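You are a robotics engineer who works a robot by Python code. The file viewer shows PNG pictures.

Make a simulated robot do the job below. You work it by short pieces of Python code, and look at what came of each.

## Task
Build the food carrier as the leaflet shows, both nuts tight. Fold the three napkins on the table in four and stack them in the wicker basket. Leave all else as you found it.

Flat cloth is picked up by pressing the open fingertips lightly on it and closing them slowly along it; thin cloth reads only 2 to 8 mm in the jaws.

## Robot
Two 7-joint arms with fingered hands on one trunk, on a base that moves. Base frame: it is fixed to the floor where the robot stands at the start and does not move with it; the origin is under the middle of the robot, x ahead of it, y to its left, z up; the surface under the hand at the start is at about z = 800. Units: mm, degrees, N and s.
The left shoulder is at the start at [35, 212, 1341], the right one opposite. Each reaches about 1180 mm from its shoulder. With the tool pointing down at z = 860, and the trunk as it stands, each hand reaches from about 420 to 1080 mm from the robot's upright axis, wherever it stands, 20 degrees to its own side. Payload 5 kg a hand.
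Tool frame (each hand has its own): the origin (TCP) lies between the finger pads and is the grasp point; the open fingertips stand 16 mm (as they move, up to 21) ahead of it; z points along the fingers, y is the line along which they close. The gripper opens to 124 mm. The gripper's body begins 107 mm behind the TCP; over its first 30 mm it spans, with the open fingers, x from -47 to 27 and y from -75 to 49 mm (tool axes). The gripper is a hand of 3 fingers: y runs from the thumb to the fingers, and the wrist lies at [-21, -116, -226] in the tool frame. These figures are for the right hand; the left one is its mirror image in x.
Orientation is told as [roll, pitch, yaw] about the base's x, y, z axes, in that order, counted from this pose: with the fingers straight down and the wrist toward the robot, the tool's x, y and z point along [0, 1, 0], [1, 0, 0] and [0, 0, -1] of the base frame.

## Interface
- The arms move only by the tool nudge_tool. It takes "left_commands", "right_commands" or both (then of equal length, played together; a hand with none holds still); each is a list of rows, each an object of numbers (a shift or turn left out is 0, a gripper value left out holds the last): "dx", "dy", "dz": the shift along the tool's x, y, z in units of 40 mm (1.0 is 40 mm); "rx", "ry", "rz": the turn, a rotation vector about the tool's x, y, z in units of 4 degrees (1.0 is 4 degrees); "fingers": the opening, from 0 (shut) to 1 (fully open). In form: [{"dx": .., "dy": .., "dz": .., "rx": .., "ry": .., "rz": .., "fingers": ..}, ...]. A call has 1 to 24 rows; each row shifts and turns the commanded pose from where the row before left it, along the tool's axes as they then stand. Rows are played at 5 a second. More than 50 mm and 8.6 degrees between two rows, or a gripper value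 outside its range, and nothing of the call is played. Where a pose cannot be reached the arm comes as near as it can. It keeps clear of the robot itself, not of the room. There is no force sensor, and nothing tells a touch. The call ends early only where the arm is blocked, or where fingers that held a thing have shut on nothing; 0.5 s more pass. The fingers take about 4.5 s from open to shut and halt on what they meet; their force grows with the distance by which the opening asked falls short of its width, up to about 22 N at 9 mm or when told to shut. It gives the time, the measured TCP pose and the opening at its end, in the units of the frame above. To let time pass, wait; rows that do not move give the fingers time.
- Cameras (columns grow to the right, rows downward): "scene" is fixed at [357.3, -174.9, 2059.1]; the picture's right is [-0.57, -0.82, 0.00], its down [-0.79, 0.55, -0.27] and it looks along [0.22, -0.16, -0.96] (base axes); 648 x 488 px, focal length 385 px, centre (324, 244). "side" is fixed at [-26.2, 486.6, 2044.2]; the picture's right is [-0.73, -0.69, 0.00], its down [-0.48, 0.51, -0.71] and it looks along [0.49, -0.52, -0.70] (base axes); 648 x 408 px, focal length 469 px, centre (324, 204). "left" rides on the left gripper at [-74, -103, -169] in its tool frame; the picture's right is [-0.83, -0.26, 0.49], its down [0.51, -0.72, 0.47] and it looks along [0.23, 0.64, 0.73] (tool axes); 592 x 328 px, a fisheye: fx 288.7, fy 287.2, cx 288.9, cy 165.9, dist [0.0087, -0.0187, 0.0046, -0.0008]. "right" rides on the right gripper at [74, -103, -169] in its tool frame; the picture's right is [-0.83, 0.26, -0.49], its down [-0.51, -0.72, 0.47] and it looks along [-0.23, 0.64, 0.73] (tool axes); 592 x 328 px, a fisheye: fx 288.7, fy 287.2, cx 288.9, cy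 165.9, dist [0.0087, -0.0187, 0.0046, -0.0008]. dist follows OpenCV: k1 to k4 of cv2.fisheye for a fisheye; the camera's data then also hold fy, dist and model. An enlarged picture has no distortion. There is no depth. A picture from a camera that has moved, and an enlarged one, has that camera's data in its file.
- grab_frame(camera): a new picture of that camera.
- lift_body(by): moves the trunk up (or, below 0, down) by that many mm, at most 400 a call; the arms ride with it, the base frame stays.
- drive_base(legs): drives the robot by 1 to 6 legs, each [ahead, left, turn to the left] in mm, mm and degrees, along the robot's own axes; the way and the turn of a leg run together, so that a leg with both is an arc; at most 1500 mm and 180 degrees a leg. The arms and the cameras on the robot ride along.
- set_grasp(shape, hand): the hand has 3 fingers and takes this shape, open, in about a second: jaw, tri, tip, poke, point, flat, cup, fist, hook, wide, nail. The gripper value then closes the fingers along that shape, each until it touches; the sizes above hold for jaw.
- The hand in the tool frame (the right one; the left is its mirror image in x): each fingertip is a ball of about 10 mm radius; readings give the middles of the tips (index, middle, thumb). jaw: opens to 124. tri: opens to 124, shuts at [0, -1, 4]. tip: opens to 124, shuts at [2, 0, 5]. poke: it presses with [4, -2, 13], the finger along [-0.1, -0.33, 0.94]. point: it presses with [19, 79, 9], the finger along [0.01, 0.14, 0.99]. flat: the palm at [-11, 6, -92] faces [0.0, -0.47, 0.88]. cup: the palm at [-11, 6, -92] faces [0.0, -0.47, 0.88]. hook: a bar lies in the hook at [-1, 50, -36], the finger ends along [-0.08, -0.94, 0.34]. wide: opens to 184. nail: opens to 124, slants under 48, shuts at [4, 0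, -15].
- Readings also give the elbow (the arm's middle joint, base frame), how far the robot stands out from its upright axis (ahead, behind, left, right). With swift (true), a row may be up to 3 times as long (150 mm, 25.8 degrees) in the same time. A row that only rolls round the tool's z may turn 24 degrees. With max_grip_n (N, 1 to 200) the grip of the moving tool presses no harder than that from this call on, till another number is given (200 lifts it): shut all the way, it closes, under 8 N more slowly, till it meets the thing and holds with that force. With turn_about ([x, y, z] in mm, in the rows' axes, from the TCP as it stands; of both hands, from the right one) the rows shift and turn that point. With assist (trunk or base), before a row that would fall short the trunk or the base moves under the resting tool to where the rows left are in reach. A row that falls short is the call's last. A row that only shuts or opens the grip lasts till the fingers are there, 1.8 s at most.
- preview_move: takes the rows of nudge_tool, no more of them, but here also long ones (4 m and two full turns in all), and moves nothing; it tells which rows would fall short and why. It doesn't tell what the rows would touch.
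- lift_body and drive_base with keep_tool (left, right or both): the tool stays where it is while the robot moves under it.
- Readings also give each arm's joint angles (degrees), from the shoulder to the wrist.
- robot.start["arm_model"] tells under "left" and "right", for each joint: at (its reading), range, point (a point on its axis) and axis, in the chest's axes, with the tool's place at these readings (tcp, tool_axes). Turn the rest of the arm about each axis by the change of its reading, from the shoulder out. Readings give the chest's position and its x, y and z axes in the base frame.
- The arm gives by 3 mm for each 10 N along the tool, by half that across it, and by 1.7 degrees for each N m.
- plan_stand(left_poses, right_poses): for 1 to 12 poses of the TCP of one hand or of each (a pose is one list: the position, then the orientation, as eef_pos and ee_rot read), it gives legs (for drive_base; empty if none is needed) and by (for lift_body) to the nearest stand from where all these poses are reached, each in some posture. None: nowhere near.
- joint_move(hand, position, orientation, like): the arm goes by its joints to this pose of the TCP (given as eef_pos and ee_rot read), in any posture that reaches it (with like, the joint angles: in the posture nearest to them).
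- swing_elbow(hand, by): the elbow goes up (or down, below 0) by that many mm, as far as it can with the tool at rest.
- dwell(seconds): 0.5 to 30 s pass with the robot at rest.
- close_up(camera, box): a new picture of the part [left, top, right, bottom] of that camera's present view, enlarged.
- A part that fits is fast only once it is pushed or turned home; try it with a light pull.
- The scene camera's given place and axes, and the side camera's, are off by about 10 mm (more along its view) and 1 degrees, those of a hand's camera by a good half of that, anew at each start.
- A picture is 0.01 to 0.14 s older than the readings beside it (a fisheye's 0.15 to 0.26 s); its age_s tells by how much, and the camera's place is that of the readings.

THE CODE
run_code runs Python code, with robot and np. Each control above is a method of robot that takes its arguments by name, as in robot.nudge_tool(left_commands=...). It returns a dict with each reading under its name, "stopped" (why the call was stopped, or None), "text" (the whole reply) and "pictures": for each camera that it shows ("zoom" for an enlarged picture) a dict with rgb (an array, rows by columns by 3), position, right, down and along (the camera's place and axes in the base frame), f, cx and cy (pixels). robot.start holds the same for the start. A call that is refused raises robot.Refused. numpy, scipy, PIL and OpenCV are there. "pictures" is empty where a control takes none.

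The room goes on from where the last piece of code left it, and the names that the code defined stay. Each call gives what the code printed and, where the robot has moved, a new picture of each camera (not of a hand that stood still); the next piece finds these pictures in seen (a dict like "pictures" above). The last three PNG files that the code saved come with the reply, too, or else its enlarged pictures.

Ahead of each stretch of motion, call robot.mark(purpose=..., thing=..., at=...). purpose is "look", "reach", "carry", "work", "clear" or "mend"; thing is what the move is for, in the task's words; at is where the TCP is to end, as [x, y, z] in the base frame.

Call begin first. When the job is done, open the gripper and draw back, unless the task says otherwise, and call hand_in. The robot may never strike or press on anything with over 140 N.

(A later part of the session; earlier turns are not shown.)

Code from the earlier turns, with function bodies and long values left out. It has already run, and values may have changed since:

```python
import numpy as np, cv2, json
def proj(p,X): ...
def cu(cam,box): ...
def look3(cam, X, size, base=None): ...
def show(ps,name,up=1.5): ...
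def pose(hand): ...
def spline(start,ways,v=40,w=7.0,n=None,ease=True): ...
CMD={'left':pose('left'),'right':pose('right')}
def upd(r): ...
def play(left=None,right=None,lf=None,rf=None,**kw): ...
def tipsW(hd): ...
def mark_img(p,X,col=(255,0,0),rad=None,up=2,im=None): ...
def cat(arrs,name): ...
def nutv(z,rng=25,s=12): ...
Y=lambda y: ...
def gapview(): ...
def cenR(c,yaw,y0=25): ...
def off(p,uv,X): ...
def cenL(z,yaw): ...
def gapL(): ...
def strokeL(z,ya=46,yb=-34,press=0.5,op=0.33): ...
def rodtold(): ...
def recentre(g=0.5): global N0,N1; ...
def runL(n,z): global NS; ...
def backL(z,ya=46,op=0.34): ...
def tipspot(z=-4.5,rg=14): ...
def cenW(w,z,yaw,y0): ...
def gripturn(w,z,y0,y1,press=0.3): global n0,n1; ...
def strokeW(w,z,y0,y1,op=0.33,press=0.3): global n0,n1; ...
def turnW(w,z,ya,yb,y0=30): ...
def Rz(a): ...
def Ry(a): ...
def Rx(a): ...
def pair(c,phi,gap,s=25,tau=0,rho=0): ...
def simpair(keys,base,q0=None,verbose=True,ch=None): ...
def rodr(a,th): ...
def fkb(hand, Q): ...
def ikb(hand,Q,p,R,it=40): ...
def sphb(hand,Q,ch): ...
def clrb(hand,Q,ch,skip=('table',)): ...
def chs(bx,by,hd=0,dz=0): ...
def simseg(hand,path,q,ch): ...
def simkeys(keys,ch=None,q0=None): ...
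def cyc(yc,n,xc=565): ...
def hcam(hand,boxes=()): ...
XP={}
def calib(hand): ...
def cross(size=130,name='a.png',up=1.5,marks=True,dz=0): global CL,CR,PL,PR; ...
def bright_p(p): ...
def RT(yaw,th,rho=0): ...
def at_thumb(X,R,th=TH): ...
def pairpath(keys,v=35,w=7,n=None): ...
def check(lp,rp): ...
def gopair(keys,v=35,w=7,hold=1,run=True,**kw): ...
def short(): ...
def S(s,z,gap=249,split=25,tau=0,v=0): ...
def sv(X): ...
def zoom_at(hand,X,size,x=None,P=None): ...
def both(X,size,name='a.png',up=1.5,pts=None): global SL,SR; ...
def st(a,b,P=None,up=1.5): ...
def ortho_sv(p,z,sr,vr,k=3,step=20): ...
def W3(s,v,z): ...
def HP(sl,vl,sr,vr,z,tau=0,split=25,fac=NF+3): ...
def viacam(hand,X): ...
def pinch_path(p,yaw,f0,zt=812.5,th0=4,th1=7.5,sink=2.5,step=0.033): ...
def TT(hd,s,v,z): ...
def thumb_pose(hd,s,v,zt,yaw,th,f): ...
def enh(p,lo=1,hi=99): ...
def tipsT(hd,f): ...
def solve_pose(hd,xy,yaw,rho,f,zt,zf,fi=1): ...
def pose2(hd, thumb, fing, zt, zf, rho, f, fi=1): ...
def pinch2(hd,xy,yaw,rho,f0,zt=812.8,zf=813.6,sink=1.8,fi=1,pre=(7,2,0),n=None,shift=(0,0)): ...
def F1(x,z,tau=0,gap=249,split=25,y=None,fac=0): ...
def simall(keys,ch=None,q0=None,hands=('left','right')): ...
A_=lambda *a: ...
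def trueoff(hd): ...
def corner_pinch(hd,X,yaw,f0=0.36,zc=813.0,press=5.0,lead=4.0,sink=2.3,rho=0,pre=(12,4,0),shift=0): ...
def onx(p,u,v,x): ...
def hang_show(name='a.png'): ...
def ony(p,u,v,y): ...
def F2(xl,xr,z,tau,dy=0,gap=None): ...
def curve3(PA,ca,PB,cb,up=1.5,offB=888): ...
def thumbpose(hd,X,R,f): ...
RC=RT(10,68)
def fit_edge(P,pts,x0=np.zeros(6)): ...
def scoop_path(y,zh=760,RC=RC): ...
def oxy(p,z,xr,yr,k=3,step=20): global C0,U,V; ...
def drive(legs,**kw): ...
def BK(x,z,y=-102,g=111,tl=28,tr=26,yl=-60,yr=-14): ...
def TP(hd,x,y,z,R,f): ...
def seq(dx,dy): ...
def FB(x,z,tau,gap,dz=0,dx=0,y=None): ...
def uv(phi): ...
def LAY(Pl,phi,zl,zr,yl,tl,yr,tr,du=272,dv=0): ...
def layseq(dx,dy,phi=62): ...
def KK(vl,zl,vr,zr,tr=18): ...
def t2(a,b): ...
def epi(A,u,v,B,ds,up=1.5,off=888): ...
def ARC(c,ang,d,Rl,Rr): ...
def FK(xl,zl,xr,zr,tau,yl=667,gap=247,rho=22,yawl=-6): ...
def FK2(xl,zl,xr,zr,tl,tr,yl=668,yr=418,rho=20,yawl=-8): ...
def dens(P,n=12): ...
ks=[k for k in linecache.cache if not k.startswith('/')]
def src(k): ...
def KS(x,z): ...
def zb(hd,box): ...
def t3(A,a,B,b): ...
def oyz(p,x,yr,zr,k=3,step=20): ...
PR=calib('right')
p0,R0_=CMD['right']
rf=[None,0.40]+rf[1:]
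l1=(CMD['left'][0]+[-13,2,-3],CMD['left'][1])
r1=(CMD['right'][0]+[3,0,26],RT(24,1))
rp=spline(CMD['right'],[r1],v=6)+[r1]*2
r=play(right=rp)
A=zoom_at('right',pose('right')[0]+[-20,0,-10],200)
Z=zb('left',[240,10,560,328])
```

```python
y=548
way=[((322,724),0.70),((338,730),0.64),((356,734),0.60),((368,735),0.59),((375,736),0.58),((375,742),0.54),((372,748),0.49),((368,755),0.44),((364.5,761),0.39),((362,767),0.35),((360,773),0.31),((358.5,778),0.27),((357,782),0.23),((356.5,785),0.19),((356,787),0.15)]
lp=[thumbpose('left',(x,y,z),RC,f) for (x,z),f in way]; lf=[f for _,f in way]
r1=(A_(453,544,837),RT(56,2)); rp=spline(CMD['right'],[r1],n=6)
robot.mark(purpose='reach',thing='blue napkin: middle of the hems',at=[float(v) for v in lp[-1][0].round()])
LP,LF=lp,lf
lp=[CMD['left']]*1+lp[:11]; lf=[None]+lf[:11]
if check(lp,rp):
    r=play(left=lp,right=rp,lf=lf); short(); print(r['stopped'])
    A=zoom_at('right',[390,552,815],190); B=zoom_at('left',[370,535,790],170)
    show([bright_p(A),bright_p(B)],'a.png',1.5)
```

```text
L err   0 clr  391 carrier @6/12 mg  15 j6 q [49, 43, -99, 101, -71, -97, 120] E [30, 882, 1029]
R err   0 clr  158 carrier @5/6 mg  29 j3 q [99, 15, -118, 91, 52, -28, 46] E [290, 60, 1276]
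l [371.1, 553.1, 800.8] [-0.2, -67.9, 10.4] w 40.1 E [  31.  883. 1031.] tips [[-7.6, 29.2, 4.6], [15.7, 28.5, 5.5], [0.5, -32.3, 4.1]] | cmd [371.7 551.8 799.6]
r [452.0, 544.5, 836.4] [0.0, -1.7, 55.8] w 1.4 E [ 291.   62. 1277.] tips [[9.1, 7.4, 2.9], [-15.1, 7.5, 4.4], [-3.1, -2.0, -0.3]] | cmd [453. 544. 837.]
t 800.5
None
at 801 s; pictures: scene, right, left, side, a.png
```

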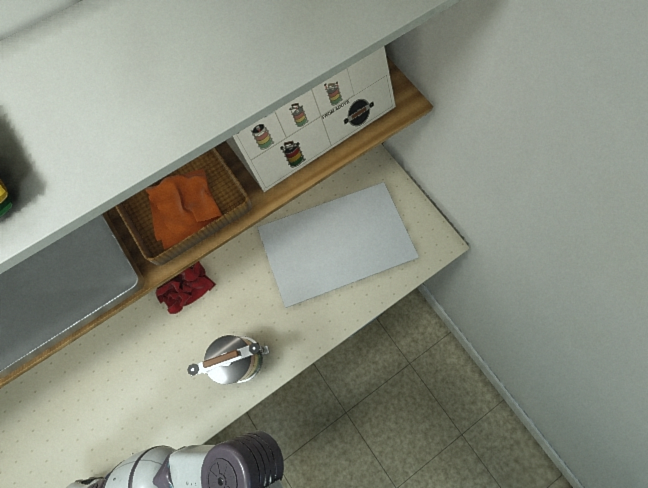

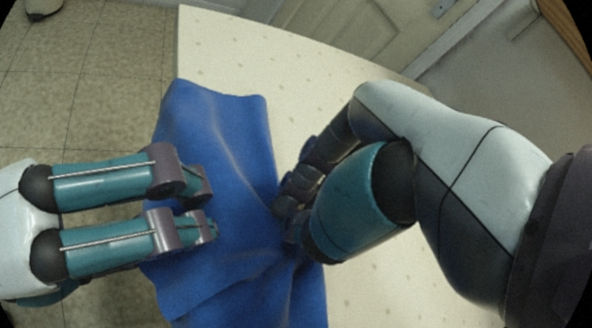

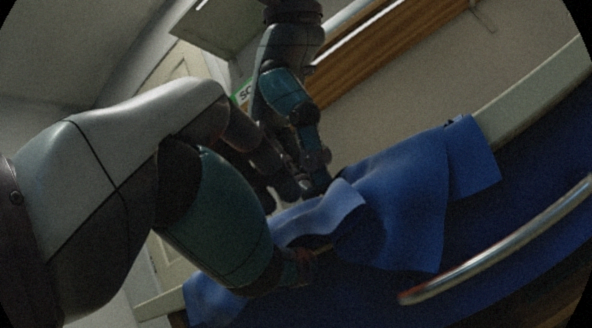

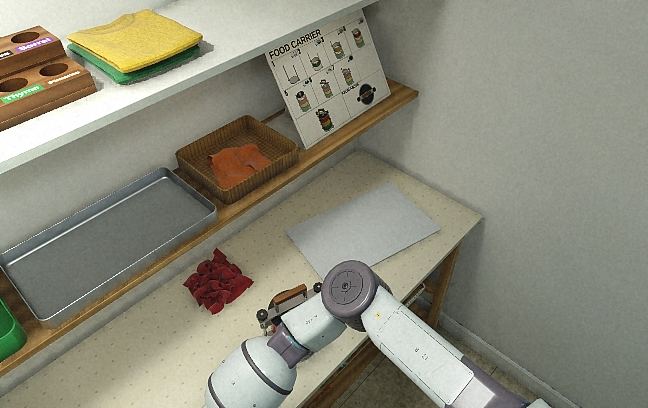

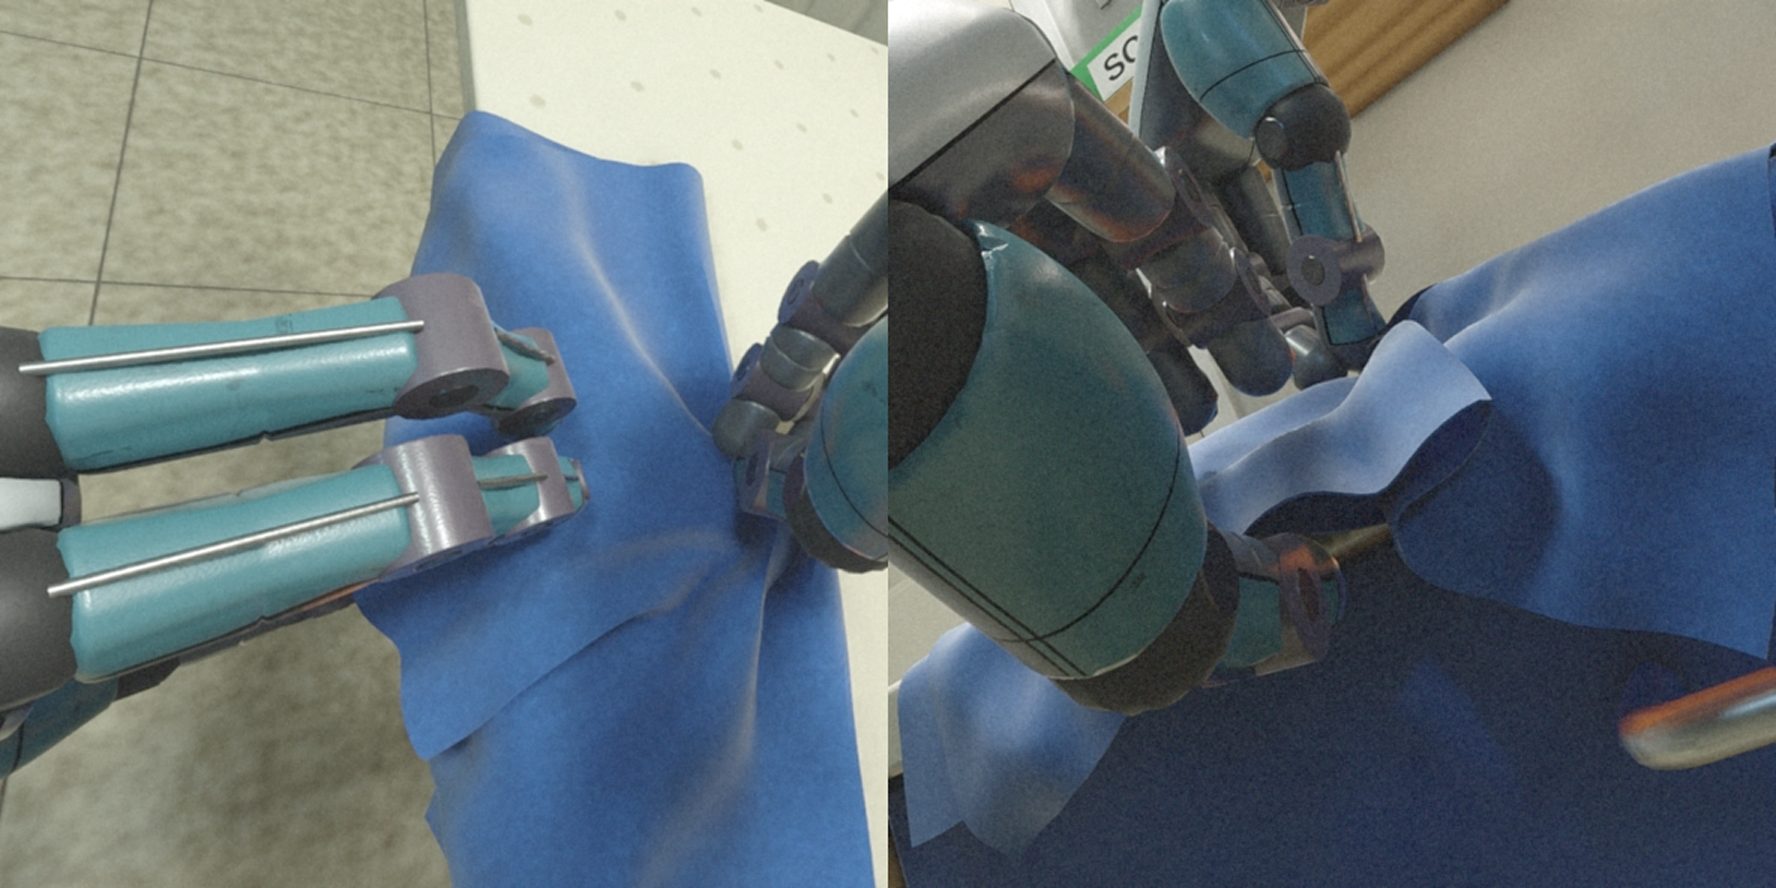

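```python
B=zoom_at('left',[358,535,783],70)
im=np.clip((B['rgb']/255.)**0.5*330,0,255).astype(np.uint8)
show([im,enh(B)],'a.png',1.5)
```

```text
at 801 s; pictures: a.png
```

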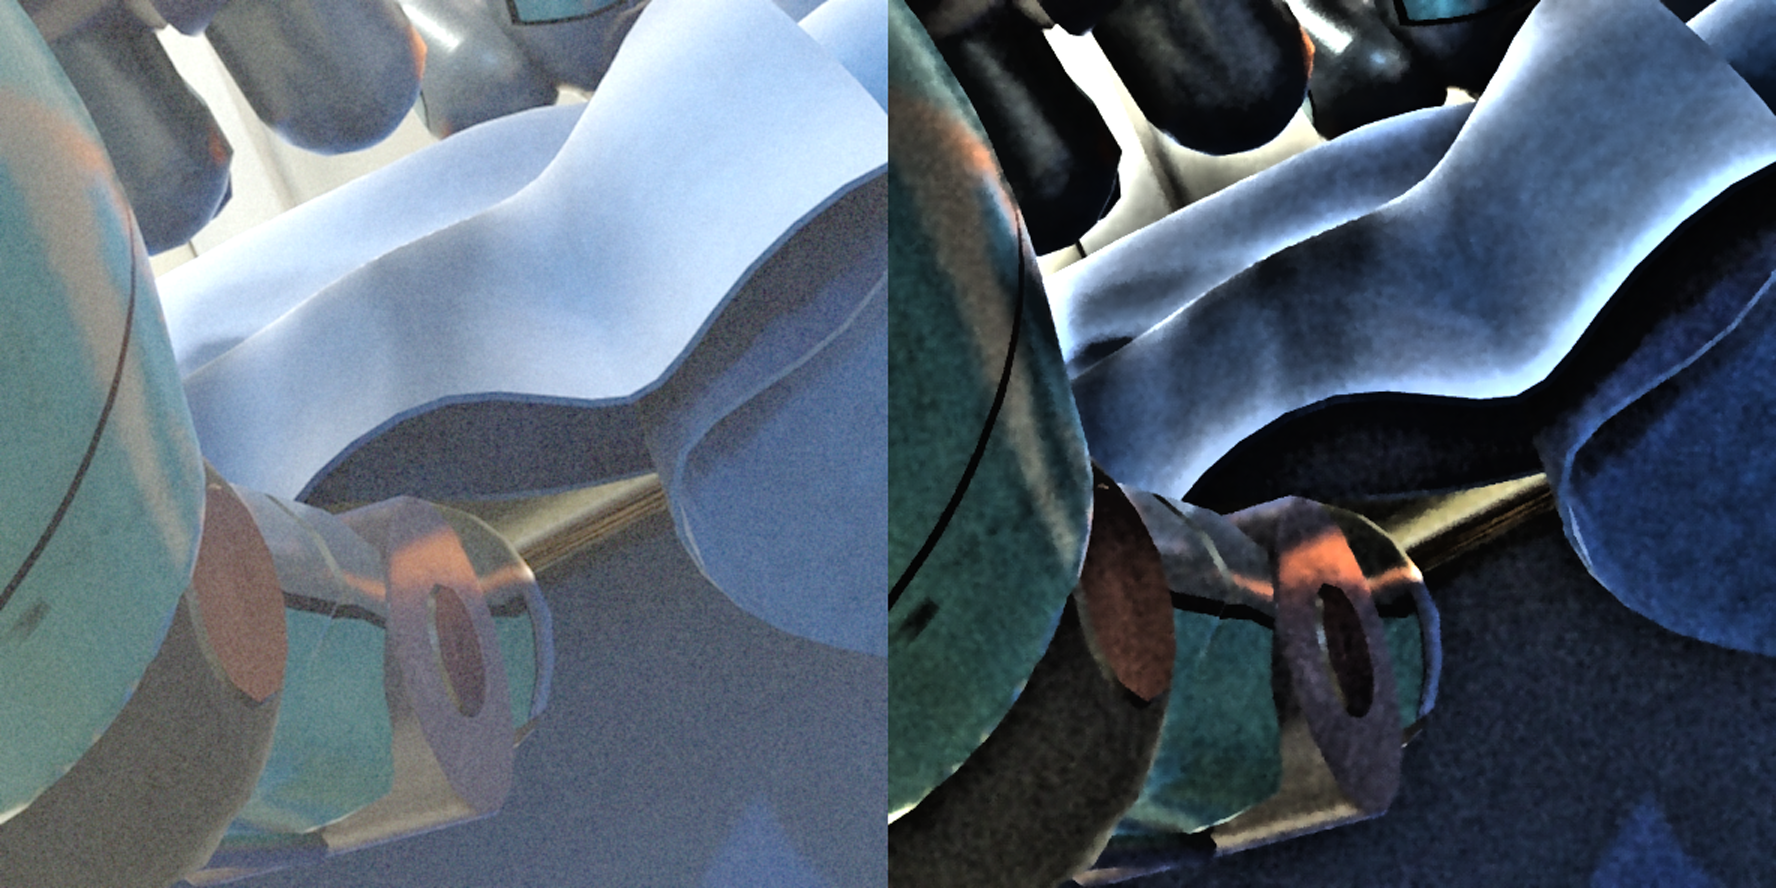

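```python
y=548
way=[((359.5,778),0.27),((358.5,782),0.23),((358,785),0.19),((358,787),0.15),((358,788),0.11),((358,788),0.07),((358,788),0.04)]
lp=[thumbpose('left',(x,y,z),RC,f) for (x,z),f in way]; lf=[f for _,f in way][:-1]+[0.0]
lp+=[lp[-1]]*2
r=play(left=lp,lf=lf); short()
k1=((A_(366,551,846),RT(10,66)),(A_(462,546,862),RT(58,2)))
robot.mark(purpose='work',thing='blue napkin: second fold',at=[366,551,846])
l1=(CMD['left'][0]+[-3,0,18],CMD['left'][1]); r1=(CMD['right'][0]+[2,0,8],CMD['right'][1])
gopair([(l1,r1),k1],v=9,hold=2)
A=zoom_at('right',[400,552,830],230); B=zoom_at('left',[390,535,820],190)
show([bright_p(A),bright_p(B)],'a.png',1.5)
```

```text
l [363.0, 551.6, 800.2] [-0.3, -67.9, 10.4] w 0.0 E [  27.  883. 1028.] tips [[-9.6, 7.0, 5.8], [15.5, 5.7, 6.4], [0.7, -12.0, 5.6]] | cmd [363.5 550.7 799.1]
r [451.8, 544.5, 836.3] [0.0, -1.7, 55.8] w 1.4 E [ 291.   62. 1276.] tips [[9.1, 7.4, 2.9], [-15.1, 7.5, 4.4], [-3.1, -2.0, -0.3]] | cmd [453. 544. 837.]
t 803.8
rows 7
L err   0 clr  403 carrier @6/7 mg  17 j6 q [51, 47, -98, 110, -68, -96, 115] E [29, 904, 1051]
R err   0 clr  158 carrier @0/7 mg  27 j3 q [103, 15, -119, 91, 58, -25, 41] E [295, 66, 1305]
l [366.1, 552.4, 846.7] [-0.2, -66.3, 10.3] w 0.0 E [  29.  904. 1051.] tips [[-11.3, -3.4, 3.3], [14.9, 7.3, 6.4], [6.3, -9.6, 4.0]] | cmd [366. 551. 846.]
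r [461.0, 546.4, 861.4] [0.0, -1.7, 57.9] w 1.4 E [ 296.   68. 1308.] tips [[9.1, 7.4, 2.9], [-14.5, 6.7, 4.1], [-3.1, -2.0, -0.3]] | cmd [462. 546. 862.]
t 806.6
at 807 s; pictures: scene, right, left, side, a.png
```

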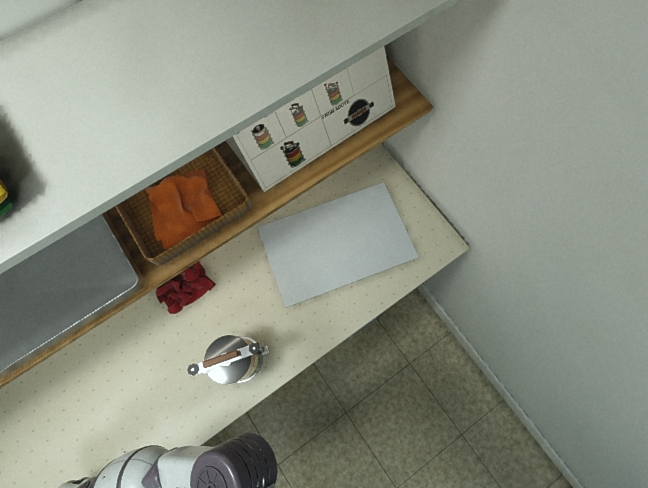

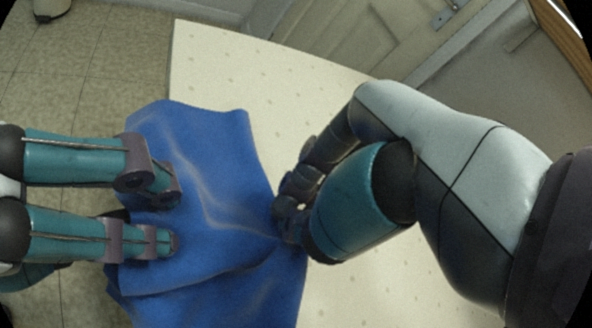

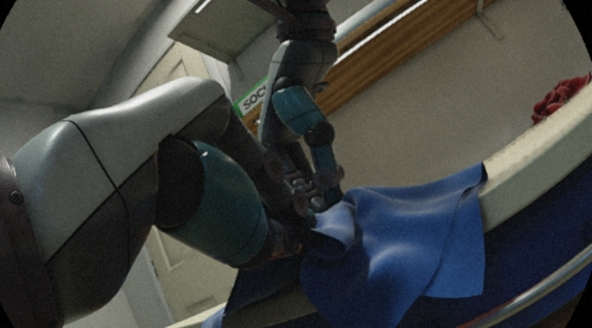

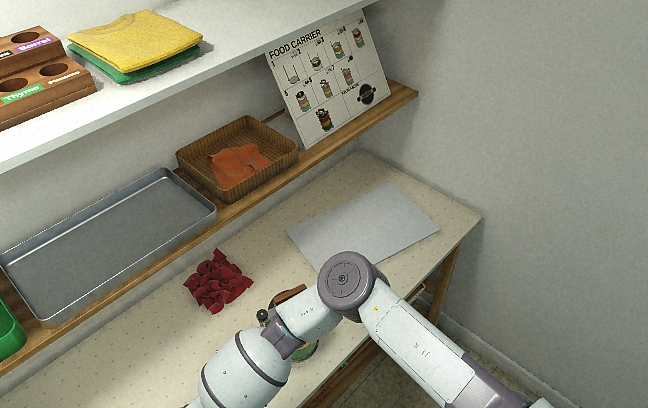

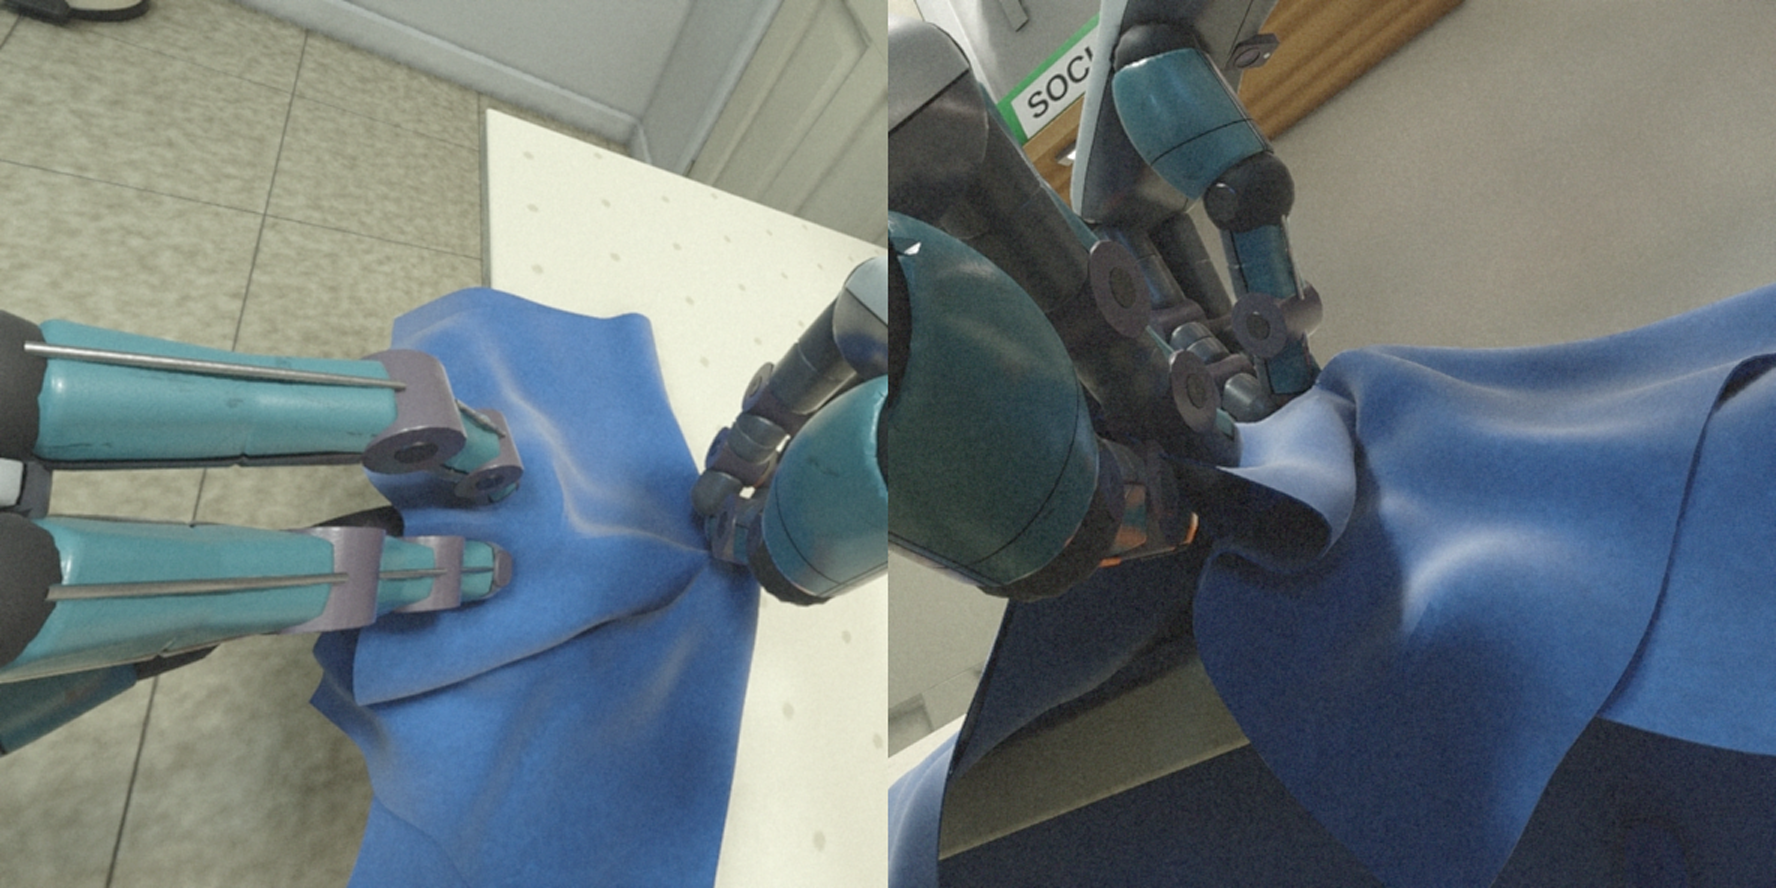

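```python
robot.mark(purpose='work',thing='blue napkin: second fold',at=[398,553,995])
k2=((A_(398,553,995),RT(8,52)),(A_(495,549,1004),RT(62,8)))
gopair([k2],v=20,hold=3)
A=zoom_at('left',[440,550,930],330); B=zoom_at('right',[440,550,950],300); show([bright_p(A),bright_p(B)],'a.png',1.5)
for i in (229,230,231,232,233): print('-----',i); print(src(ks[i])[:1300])
```

```text
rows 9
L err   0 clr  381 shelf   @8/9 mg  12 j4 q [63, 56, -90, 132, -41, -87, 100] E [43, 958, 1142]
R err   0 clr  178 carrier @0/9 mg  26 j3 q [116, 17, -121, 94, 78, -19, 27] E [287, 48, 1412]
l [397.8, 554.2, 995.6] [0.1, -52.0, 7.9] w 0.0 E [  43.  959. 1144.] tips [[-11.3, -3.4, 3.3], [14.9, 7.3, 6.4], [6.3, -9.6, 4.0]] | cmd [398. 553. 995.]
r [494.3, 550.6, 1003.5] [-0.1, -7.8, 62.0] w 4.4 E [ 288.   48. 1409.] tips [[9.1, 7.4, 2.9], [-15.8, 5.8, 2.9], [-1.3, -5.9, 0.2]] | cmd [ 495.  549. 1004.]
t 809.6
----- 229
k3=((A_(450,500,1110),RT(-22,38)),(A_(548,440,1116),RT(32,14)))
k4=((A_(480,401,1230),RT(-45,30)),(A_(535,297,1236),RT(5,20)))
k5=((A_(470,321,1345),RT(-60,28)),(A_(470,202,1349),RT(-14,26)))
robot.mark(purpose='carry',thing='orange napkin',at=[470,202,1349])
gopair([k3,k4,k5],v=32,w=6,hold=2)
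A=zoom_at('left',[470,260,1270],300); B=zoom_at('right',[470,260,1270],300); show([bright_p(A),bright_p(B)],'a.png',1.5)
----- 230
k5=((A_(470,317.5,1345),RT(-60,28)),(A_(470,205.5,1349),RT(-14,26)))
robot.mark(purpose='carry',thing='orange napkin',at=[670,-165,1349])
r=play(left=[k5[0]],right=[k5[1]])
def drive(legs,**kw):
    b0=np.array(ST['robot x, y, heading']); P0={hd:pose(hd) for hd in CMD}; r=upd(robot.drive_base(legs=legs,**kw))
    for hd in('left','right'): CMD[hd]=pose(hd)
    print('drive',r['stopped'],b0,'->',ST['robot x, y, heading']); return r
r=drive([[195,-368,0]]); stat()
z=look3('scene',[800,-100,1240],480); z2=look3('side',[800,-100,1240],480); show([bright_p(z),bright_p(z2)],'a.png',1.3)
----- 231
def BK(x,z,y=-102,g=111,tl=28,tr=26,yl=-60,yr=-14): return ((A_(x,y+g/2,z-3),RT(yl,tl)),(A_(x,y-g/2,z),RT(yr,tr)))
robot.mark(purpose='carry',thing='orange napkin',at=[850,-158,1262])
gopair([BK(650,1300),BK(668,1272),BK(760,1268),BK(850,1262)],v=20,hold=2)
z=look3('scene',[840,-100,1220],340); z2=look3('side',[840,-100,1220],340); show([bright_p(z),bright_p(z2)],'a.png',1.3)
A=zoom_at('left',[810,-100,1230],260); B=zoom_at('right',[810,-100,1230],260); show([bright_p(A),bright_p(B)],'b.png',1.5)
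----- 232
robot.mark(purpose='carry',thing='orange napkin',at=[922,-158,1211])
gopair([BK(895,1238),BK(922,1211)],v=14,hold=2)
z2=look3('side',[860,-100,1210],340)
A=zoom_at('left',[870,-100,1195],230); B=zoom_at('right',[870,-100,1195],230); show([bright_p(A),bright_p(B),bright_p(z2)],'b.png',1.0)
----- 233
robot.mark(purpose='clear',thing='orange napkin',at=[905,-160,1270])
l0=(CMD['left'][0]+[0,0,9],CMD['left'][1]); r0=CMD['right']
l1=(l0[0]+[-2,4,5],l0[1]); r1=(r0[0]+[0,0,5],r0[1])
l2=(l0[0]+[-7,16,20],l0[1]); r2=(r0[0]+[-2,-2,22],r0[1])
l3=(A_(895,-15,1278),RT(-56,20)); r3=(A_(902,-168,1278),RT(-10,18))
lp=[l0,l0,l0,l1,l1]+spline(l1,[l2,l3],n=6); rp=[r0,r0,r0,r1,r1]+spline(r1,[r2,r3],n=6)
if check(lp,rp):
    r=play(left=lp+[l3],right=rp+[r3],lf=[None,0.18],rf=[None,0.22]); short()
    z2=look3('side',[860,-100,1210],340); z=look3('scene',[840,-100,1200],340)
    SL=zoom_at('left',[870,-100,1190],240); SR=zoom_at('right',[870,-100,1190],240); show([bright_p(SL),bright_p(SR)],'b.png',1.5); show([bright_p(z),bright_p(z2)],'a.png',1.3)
at 810 s; pictures: scene, right, left, side, a.png
```

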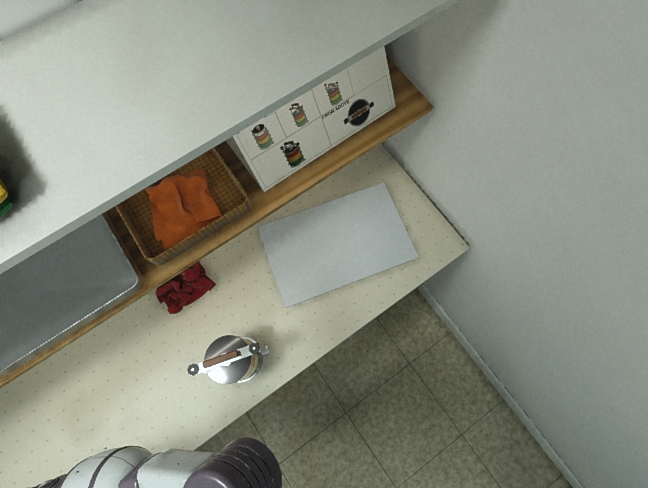

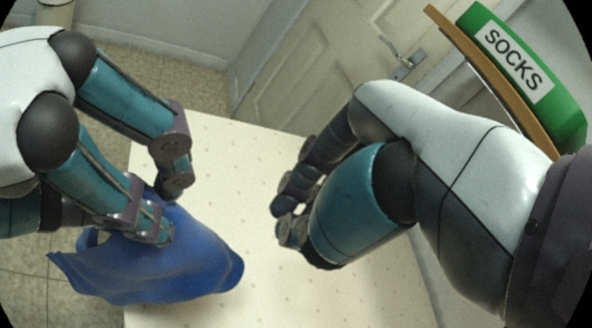

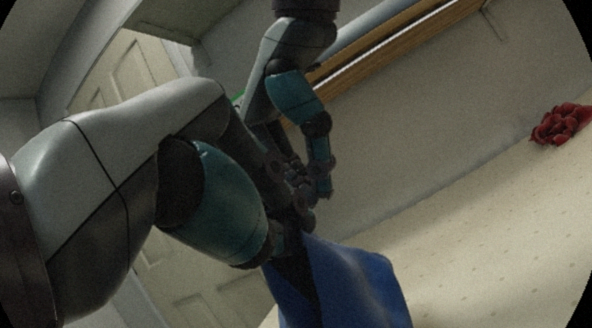

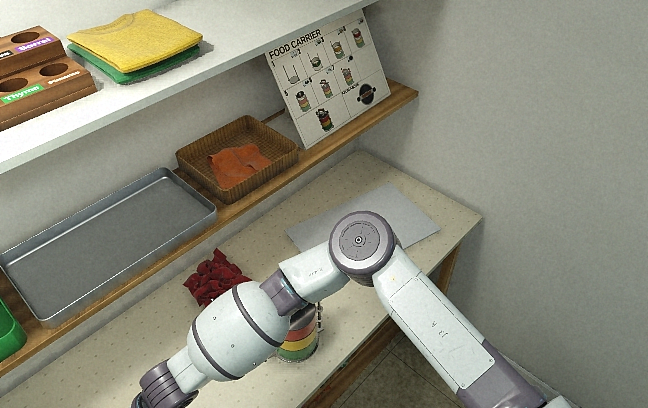

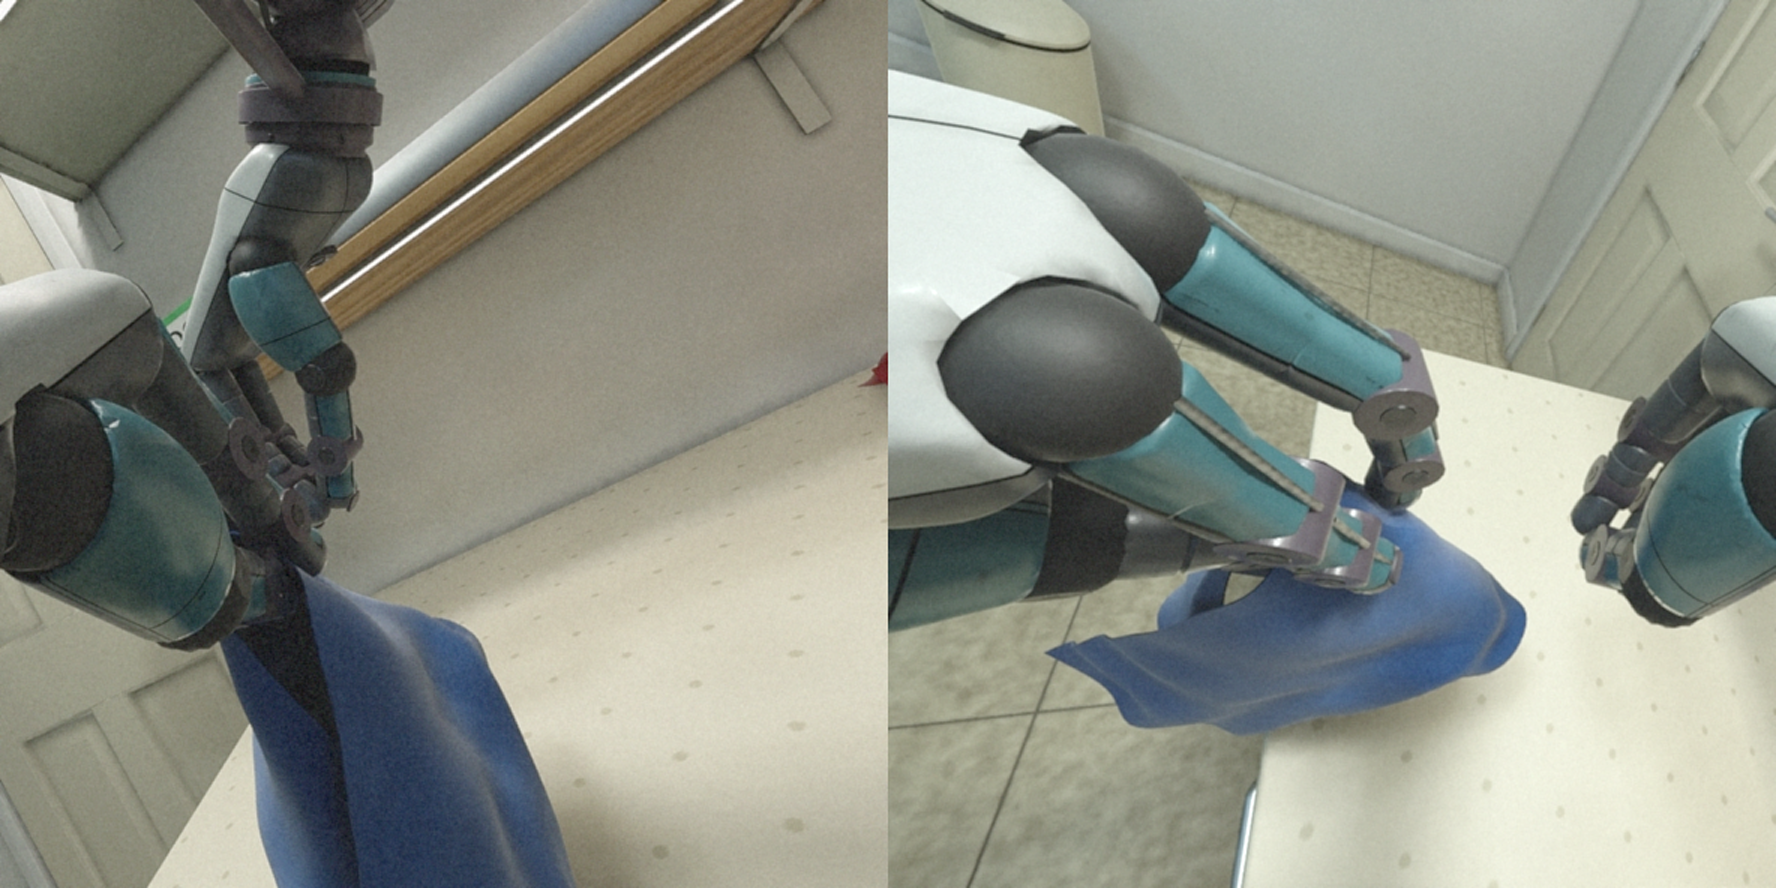

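```python
PR=calib('right'); PL=robot.grab_frame(camera='left')['pictures']['left']; print(PL['position'],PR['position'],trueoff('right'))
A=zb('left',[190,318,450,328]); B=zb('right',[40,160,260,328])
show([bright_p(A),bright_p(B)],'a.png',1.5); S1=(A,B)
z=look3('scene',[420,540,900],400); show([bright_p(z)],'b.png',1.3)
```

```text
right pnp [-3.9 -2.5  0.7 -1.   0.2  0.3] 23 0.33
[ 212.9  454.6 1018. ] [ 366.29  471.67 1157.42] [-3.54  0.04 -6.32]
at 810 s; pictures: a.png, b.png
```

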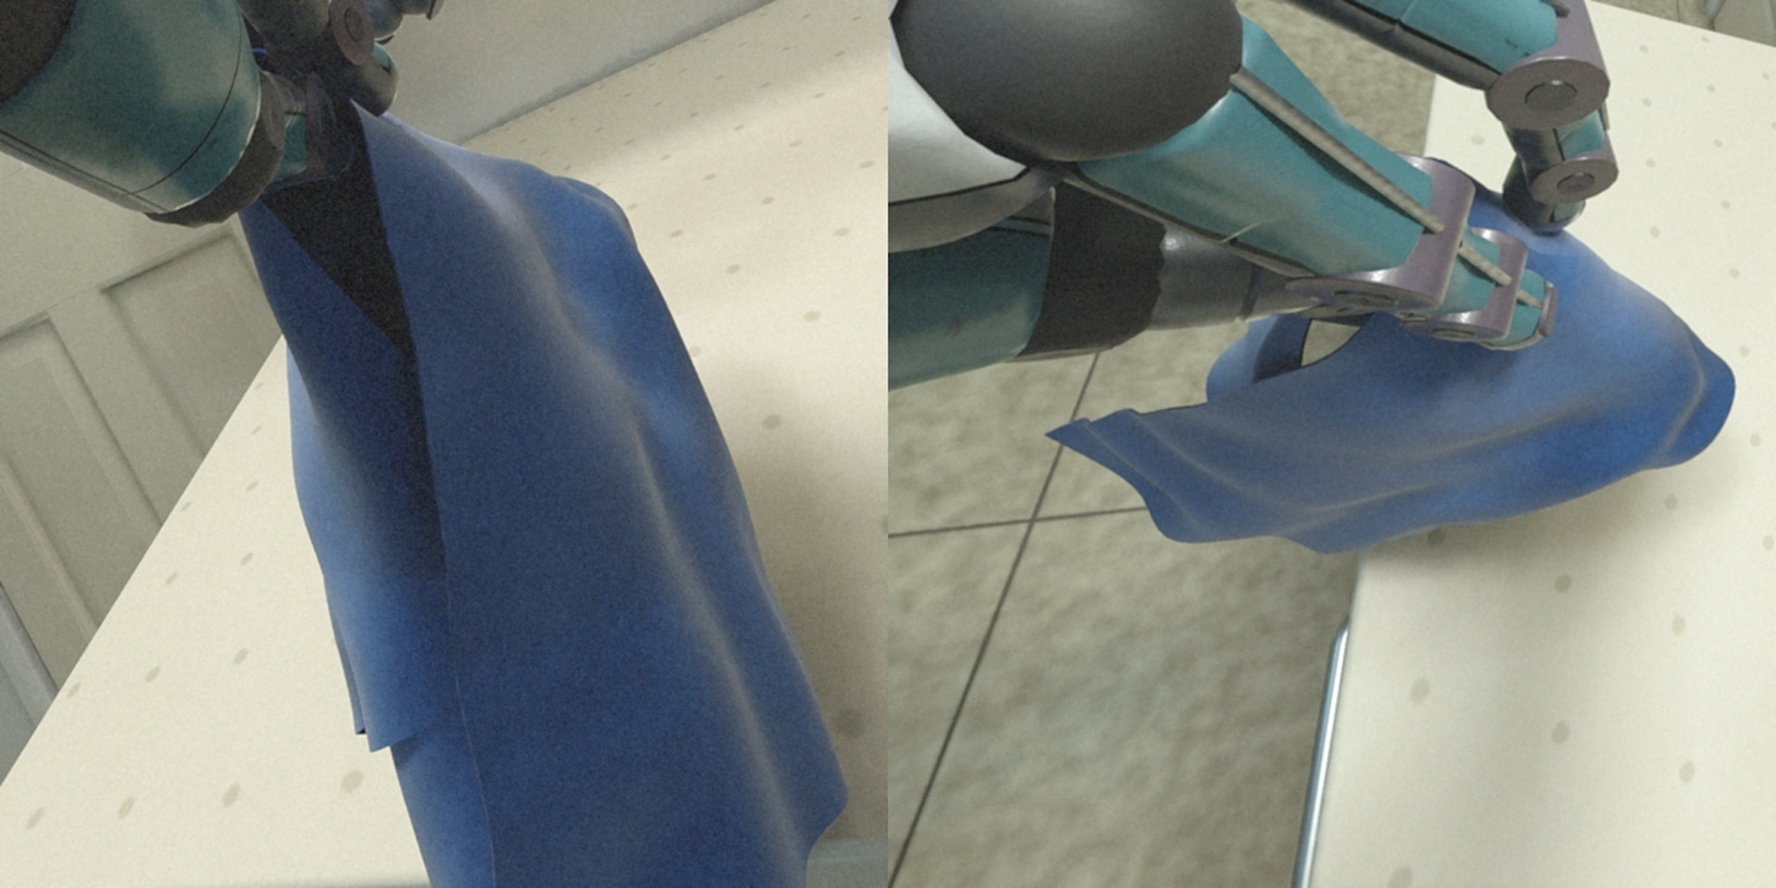

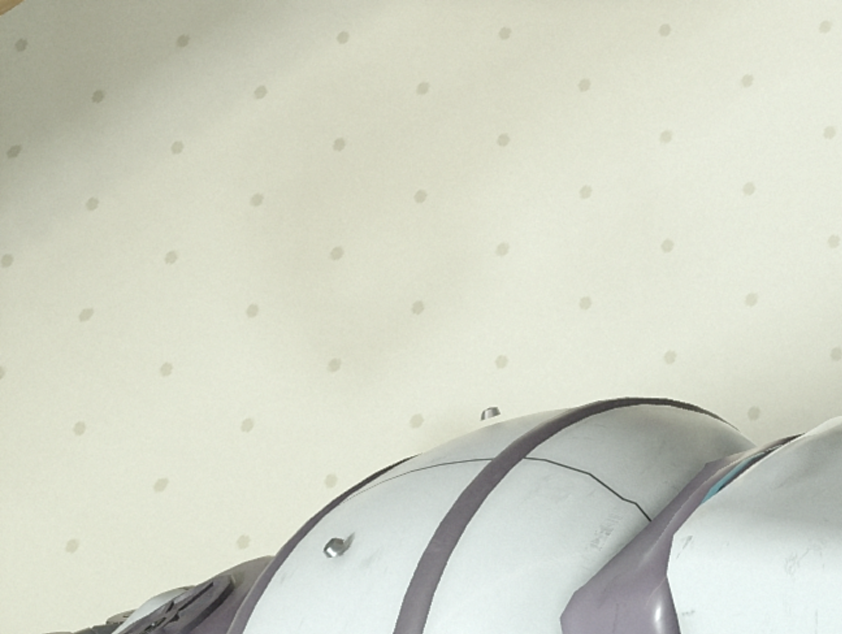

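```python
def zraw(hd,box): return cu(hd,box)
A2=zb('left',[120,318,520,328]); show([bright_p(A2)],'a.png',1.5)
for a,b in(((600,190),(1733,380)),((540,168),(1690,335)),((630,230),(1725,425)),((845,800),(1335,552))): t3(S1[0],a,S1[1],b)
def oxz(p,y,xr,zr,k=3,step=20):
    xs=np.arange(xr[0],xr[1],1/k); zs=np.arange(zr[1],zr[0],-1/k); Zg,Xg=np.meshgrid(zs,xs,indexing='ij')
    X=np.stack([Xg,np.full_like(Xg,y),Zg],-1); uv=proj(p,X.reshape(-1,3)).reshape(*Zg.shape,2).astype(np.float32)
    im=cv2.remap(p['rgb'],uv[...,0],uv[...,1],cv2.INTER_CUBIC); im=np.clip((im/255.)**0.7*280,0,255).astype(np.uint8); o=im.copy()
    for z in np.arange(np.ceil(zr[0]/step)*step,zr[1],step): cv2.line(o,(0,int((zr[1]-z)*k)),(o.shape[1],int((zr[1]-z)*k)),(0,255,255),1)
    for x in np.arange(np.ceil(xr[0]/step)*step,xr[1],step): cv2.line(o,(int((x-xr[0])*k),0),(int((x-xr[0])*k),o.shape[0]),(0,255,255),1)
    im=cv2.addWeighted(o,0.25,im,0.75,0)
    for z in np.arange(np.ceil(zr[0]/step)*step,zr[1],step): cv2.putText(im,'%d'%z,(2,int((zr[1]-z)*k)+4),0,0.45,(255,0,255),1)
    for x in np.arange(np.ceil(xr[0]/step/2)*step*2,xr[1],step*2): cv2.putText(im,'%d'%x,(int((x-xr[0])*k)-12,12),0,0.45,(255,0,255),1)
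    return im
cat([oxz(A2,545,(280,560),(760,1030),k=3),oxz(PR,545,(280,560),(760,1030),k=3)],'b.png')
```

```text
[495.1 536.5 898.6] [10.5, 10.5]
[467.  544.3 925.3] [11.9, 11.9]
[498.9 529.8 878.4] [4.6, 4.6]
[368.8 516.7 817.6] [0.0, 0.0]
at 810 s; pictures: a.png, b.png
```

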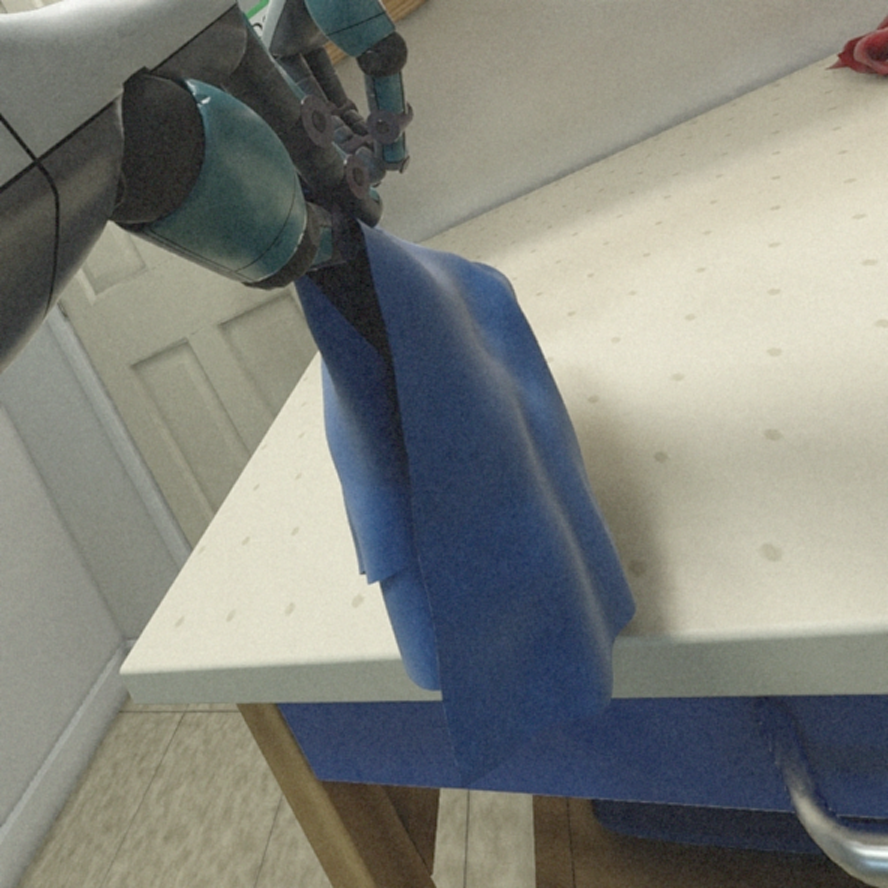

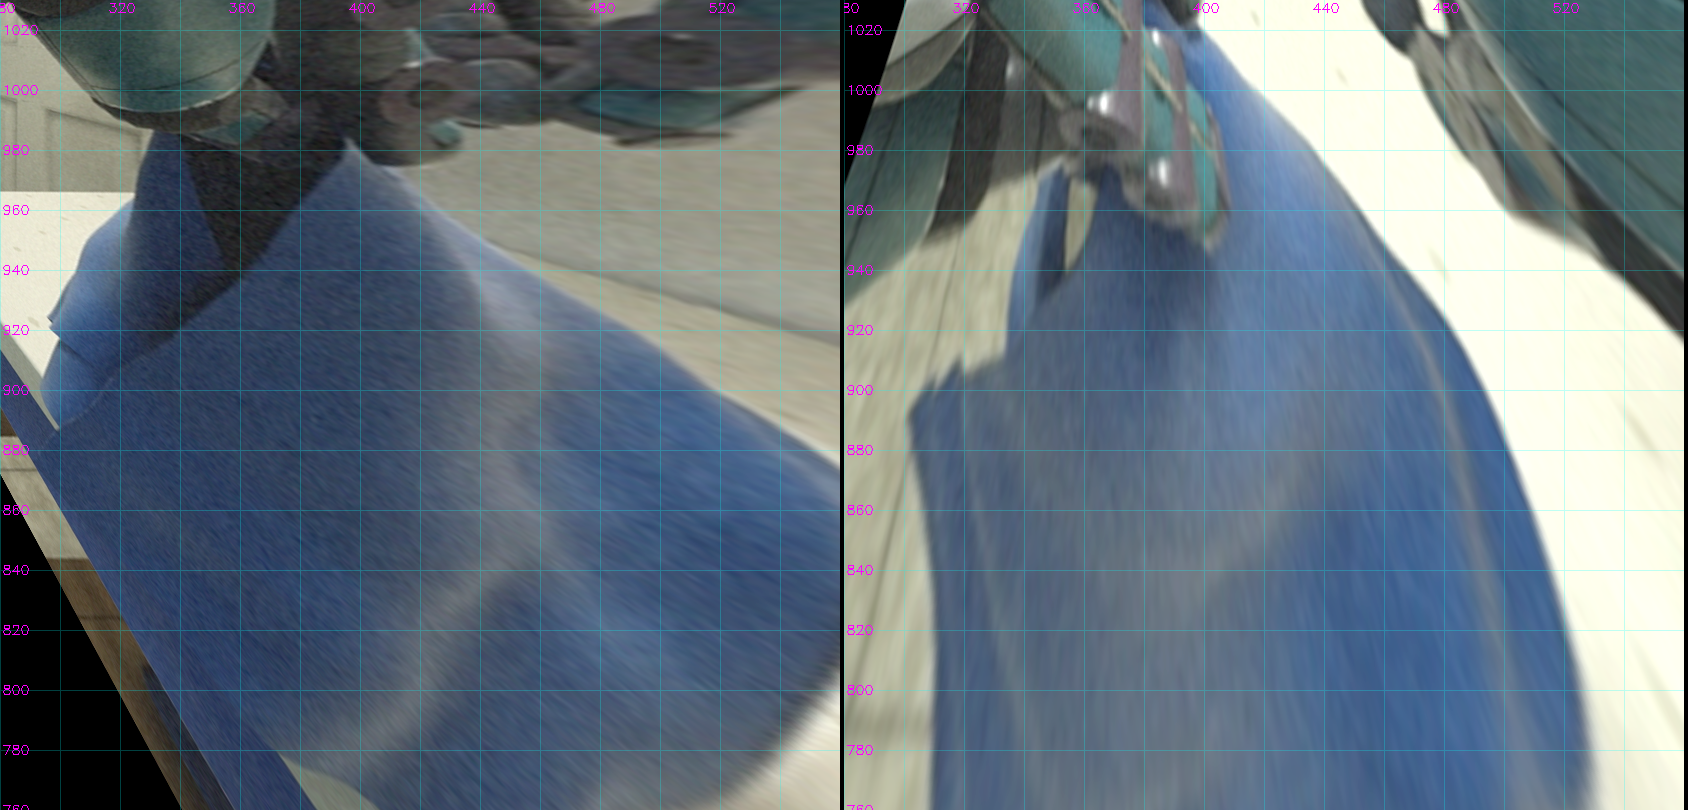

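```python
t3(A2,(470,788),S1[1],(1047,433)); t3(A2,(610,700),S1[1],(1170,540)); t3(A2,(635,610),S1[1],(1335,552))
# visual hull of the two views
def bluemask(p):
    r=p['rgb'].astype(float); return (r[...,2]>r[...,0]*1.35+6)&(r[...,2]>r[...,1]*1.15)
Bw=zb('right',[40,160,300,328])
xs,ys,zs=np.arange(400,530,2.),np.arange(490,600,2.),np.arange(830,1000,2.)
G=np.stack(np.meshgrid(xs,ys,zs,indexing='ij'),-1).reshape(-1,3); ok=np.ones(len(G),bool)
for p in(A2,Bw):
    m=bluemask(p); uv=np.round(proj(p,G)).astype(int); ins=(uv[:,0]>=0)&(uv[:,0]<m.shape[1])&(uv[:,1]>=0)&(uv[:,1]<m.shape[0]); v=np.zeros(len(G),bool); v[ins]=m[uv[ins,1],uv[ins,0]]; ok&=v
H=G[ok]
for x in range(420,520,10):
    s=H[np.abs(H[:,0]-x)<1.1]
    if len(s): t=s[s[:,2]>=s[:,2].max()-2]; s2=s[np.abs(s[:,2]-(s[:,2].max()-24))<1.1]; print(x,'top',t.mean(0).round(),'24 lower y',(s2[:,1].min(),s2[:,1].max()) if len(s2) else None)
```

```text
[296.  550.4 867. ] [1.5, 1.5]
[326.2 521.7 845.2] [1.6, 1.6]
[368.8 516.4 818. ] [0.2, 0.2]
420 top [420. 526. 998.] 24 lower y None
430 top [430. 557. 961.] 24 lower y (np.float64(526.0), np.float64(574.0))
440 top [440. 557. 951.] 24 lower y (np.float64(524.0), np.float64(574.0))
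450 top [450. 557. 939.] 24 lower y (np.float64(516.0), np.float64(574.0))
460 top [460. 540. 927.] 24 lower y (np.float64(520.0), np.float64(574.0))
470 top [470. 542. 923.] 24 lower y (np.float64(522.0), np.float64(568.0))
480 top [480. 545. 921.] 24 lower y (np.float64(526.0), np.float64(564.0))
490 top [490. 545. 906.] 24 lower y (np.float64(530.0), np.float64(554.0))
500 top [500. 550. 886.] 24 lower y (np.float64(534.0), np.float64(558.0))
510 top [510. 555. 866.] 24 lower y (np.float64(540.0), np.float64(566.0))
at 810 s; pictures: 1894_zoom.png
```

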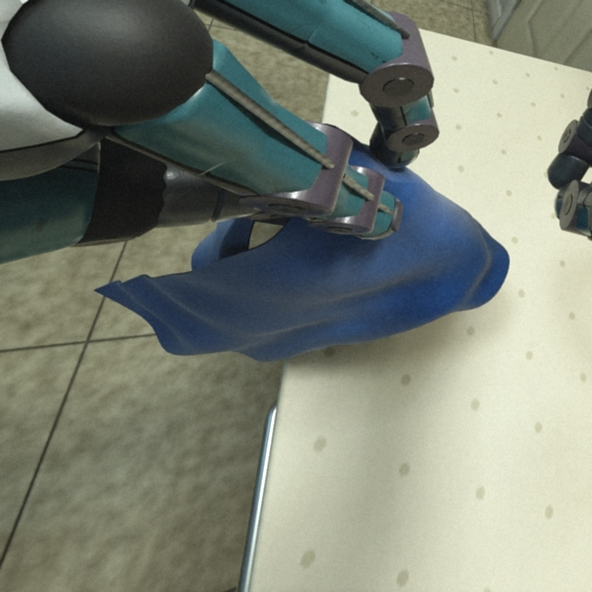

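```python
RG=RT(80,3,16)
tz=RG[:,2]
g=(A_(474,544,910),RG); g0=(g[0]-tz*55,RG)
simall([('g0',(None,g0)),('g',(None,g)),('up',(None,(A_(512,549,1000),RT(76,8,0))))],hands=('right',))
rp=spline(CMD['right'],[g0],n=9)
robot.mark(purpose='mend',thing='blue napkin: take the end of the fold again',at=[474,544,910])
if check(None,rp+[g]):
    r=play(right=rp+[g0]*3,rf=0.62); short()
    PR=calib('right'); print(trueoff('right'))
    A=zoom_at('left',[470,545,920],200); B=zoom_at('right',[470,545,905],200,XP['right'])
    T=np.array([tipsT('right',0.62)[i] for i in range(3)])@RG.T+g[0]
    show([mark_img(bright_p(A),T,up=1.5),mark_img(bright_p(B),T+trueoff('right'),up=1.5)],'a.png',1); S1=(A,B)
```

```text
r g0      err   0 clr  114 shelf   @4/5 mg  25 j3 q [98, 16, -101, 73, 124, -47, -36] E [290, 57, 1278]
r g       err   0 clr  122 shelf   @0/2 mg  38 j2 q [95, 16, -102, 73, 123, -44, -37] E [286, 63, 1249]
r up      err   0 clr  136 shelf   @0/4 mg  37 j3 q [107, 19, -109, 85, 110, -28, -22] E [289, 36, 1344]
R err   0 clr  114 shelf   @8/10 mg  26 j3 q [95, 16, -102, 73, 123, -45, -37] E [286, 62, 1248]
l [397.7, 554.0, 995.7] [0.1, -52.0, 7.9] w 0.0 E [  43.  959. 1144.] tips [[-11.3, -3.4, 3.3], [14.9, 7.3, 6.4], [6.3, -9.6, 4.0]] | cmd [398. 553. 995.]
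r [487.0, 539.3, 962.4] [16.2, -2.8, 79.8] w 73.4 E [ 290.   56. 1275.] tips [[9.6, 48.0, 5.6], [-15.6, 47.3, 5.0], [0.1, -49.5, 4.1]] | cmd [488.4 538.6 962.8]
t 812.3
right pnp [-2.5 -3.4 -1.9 -0.4 -0.2  0.7] 16 0.43
[-5.19  0.55 -7.64]
at 812 s; pictures: scene, right, side, a.png
```

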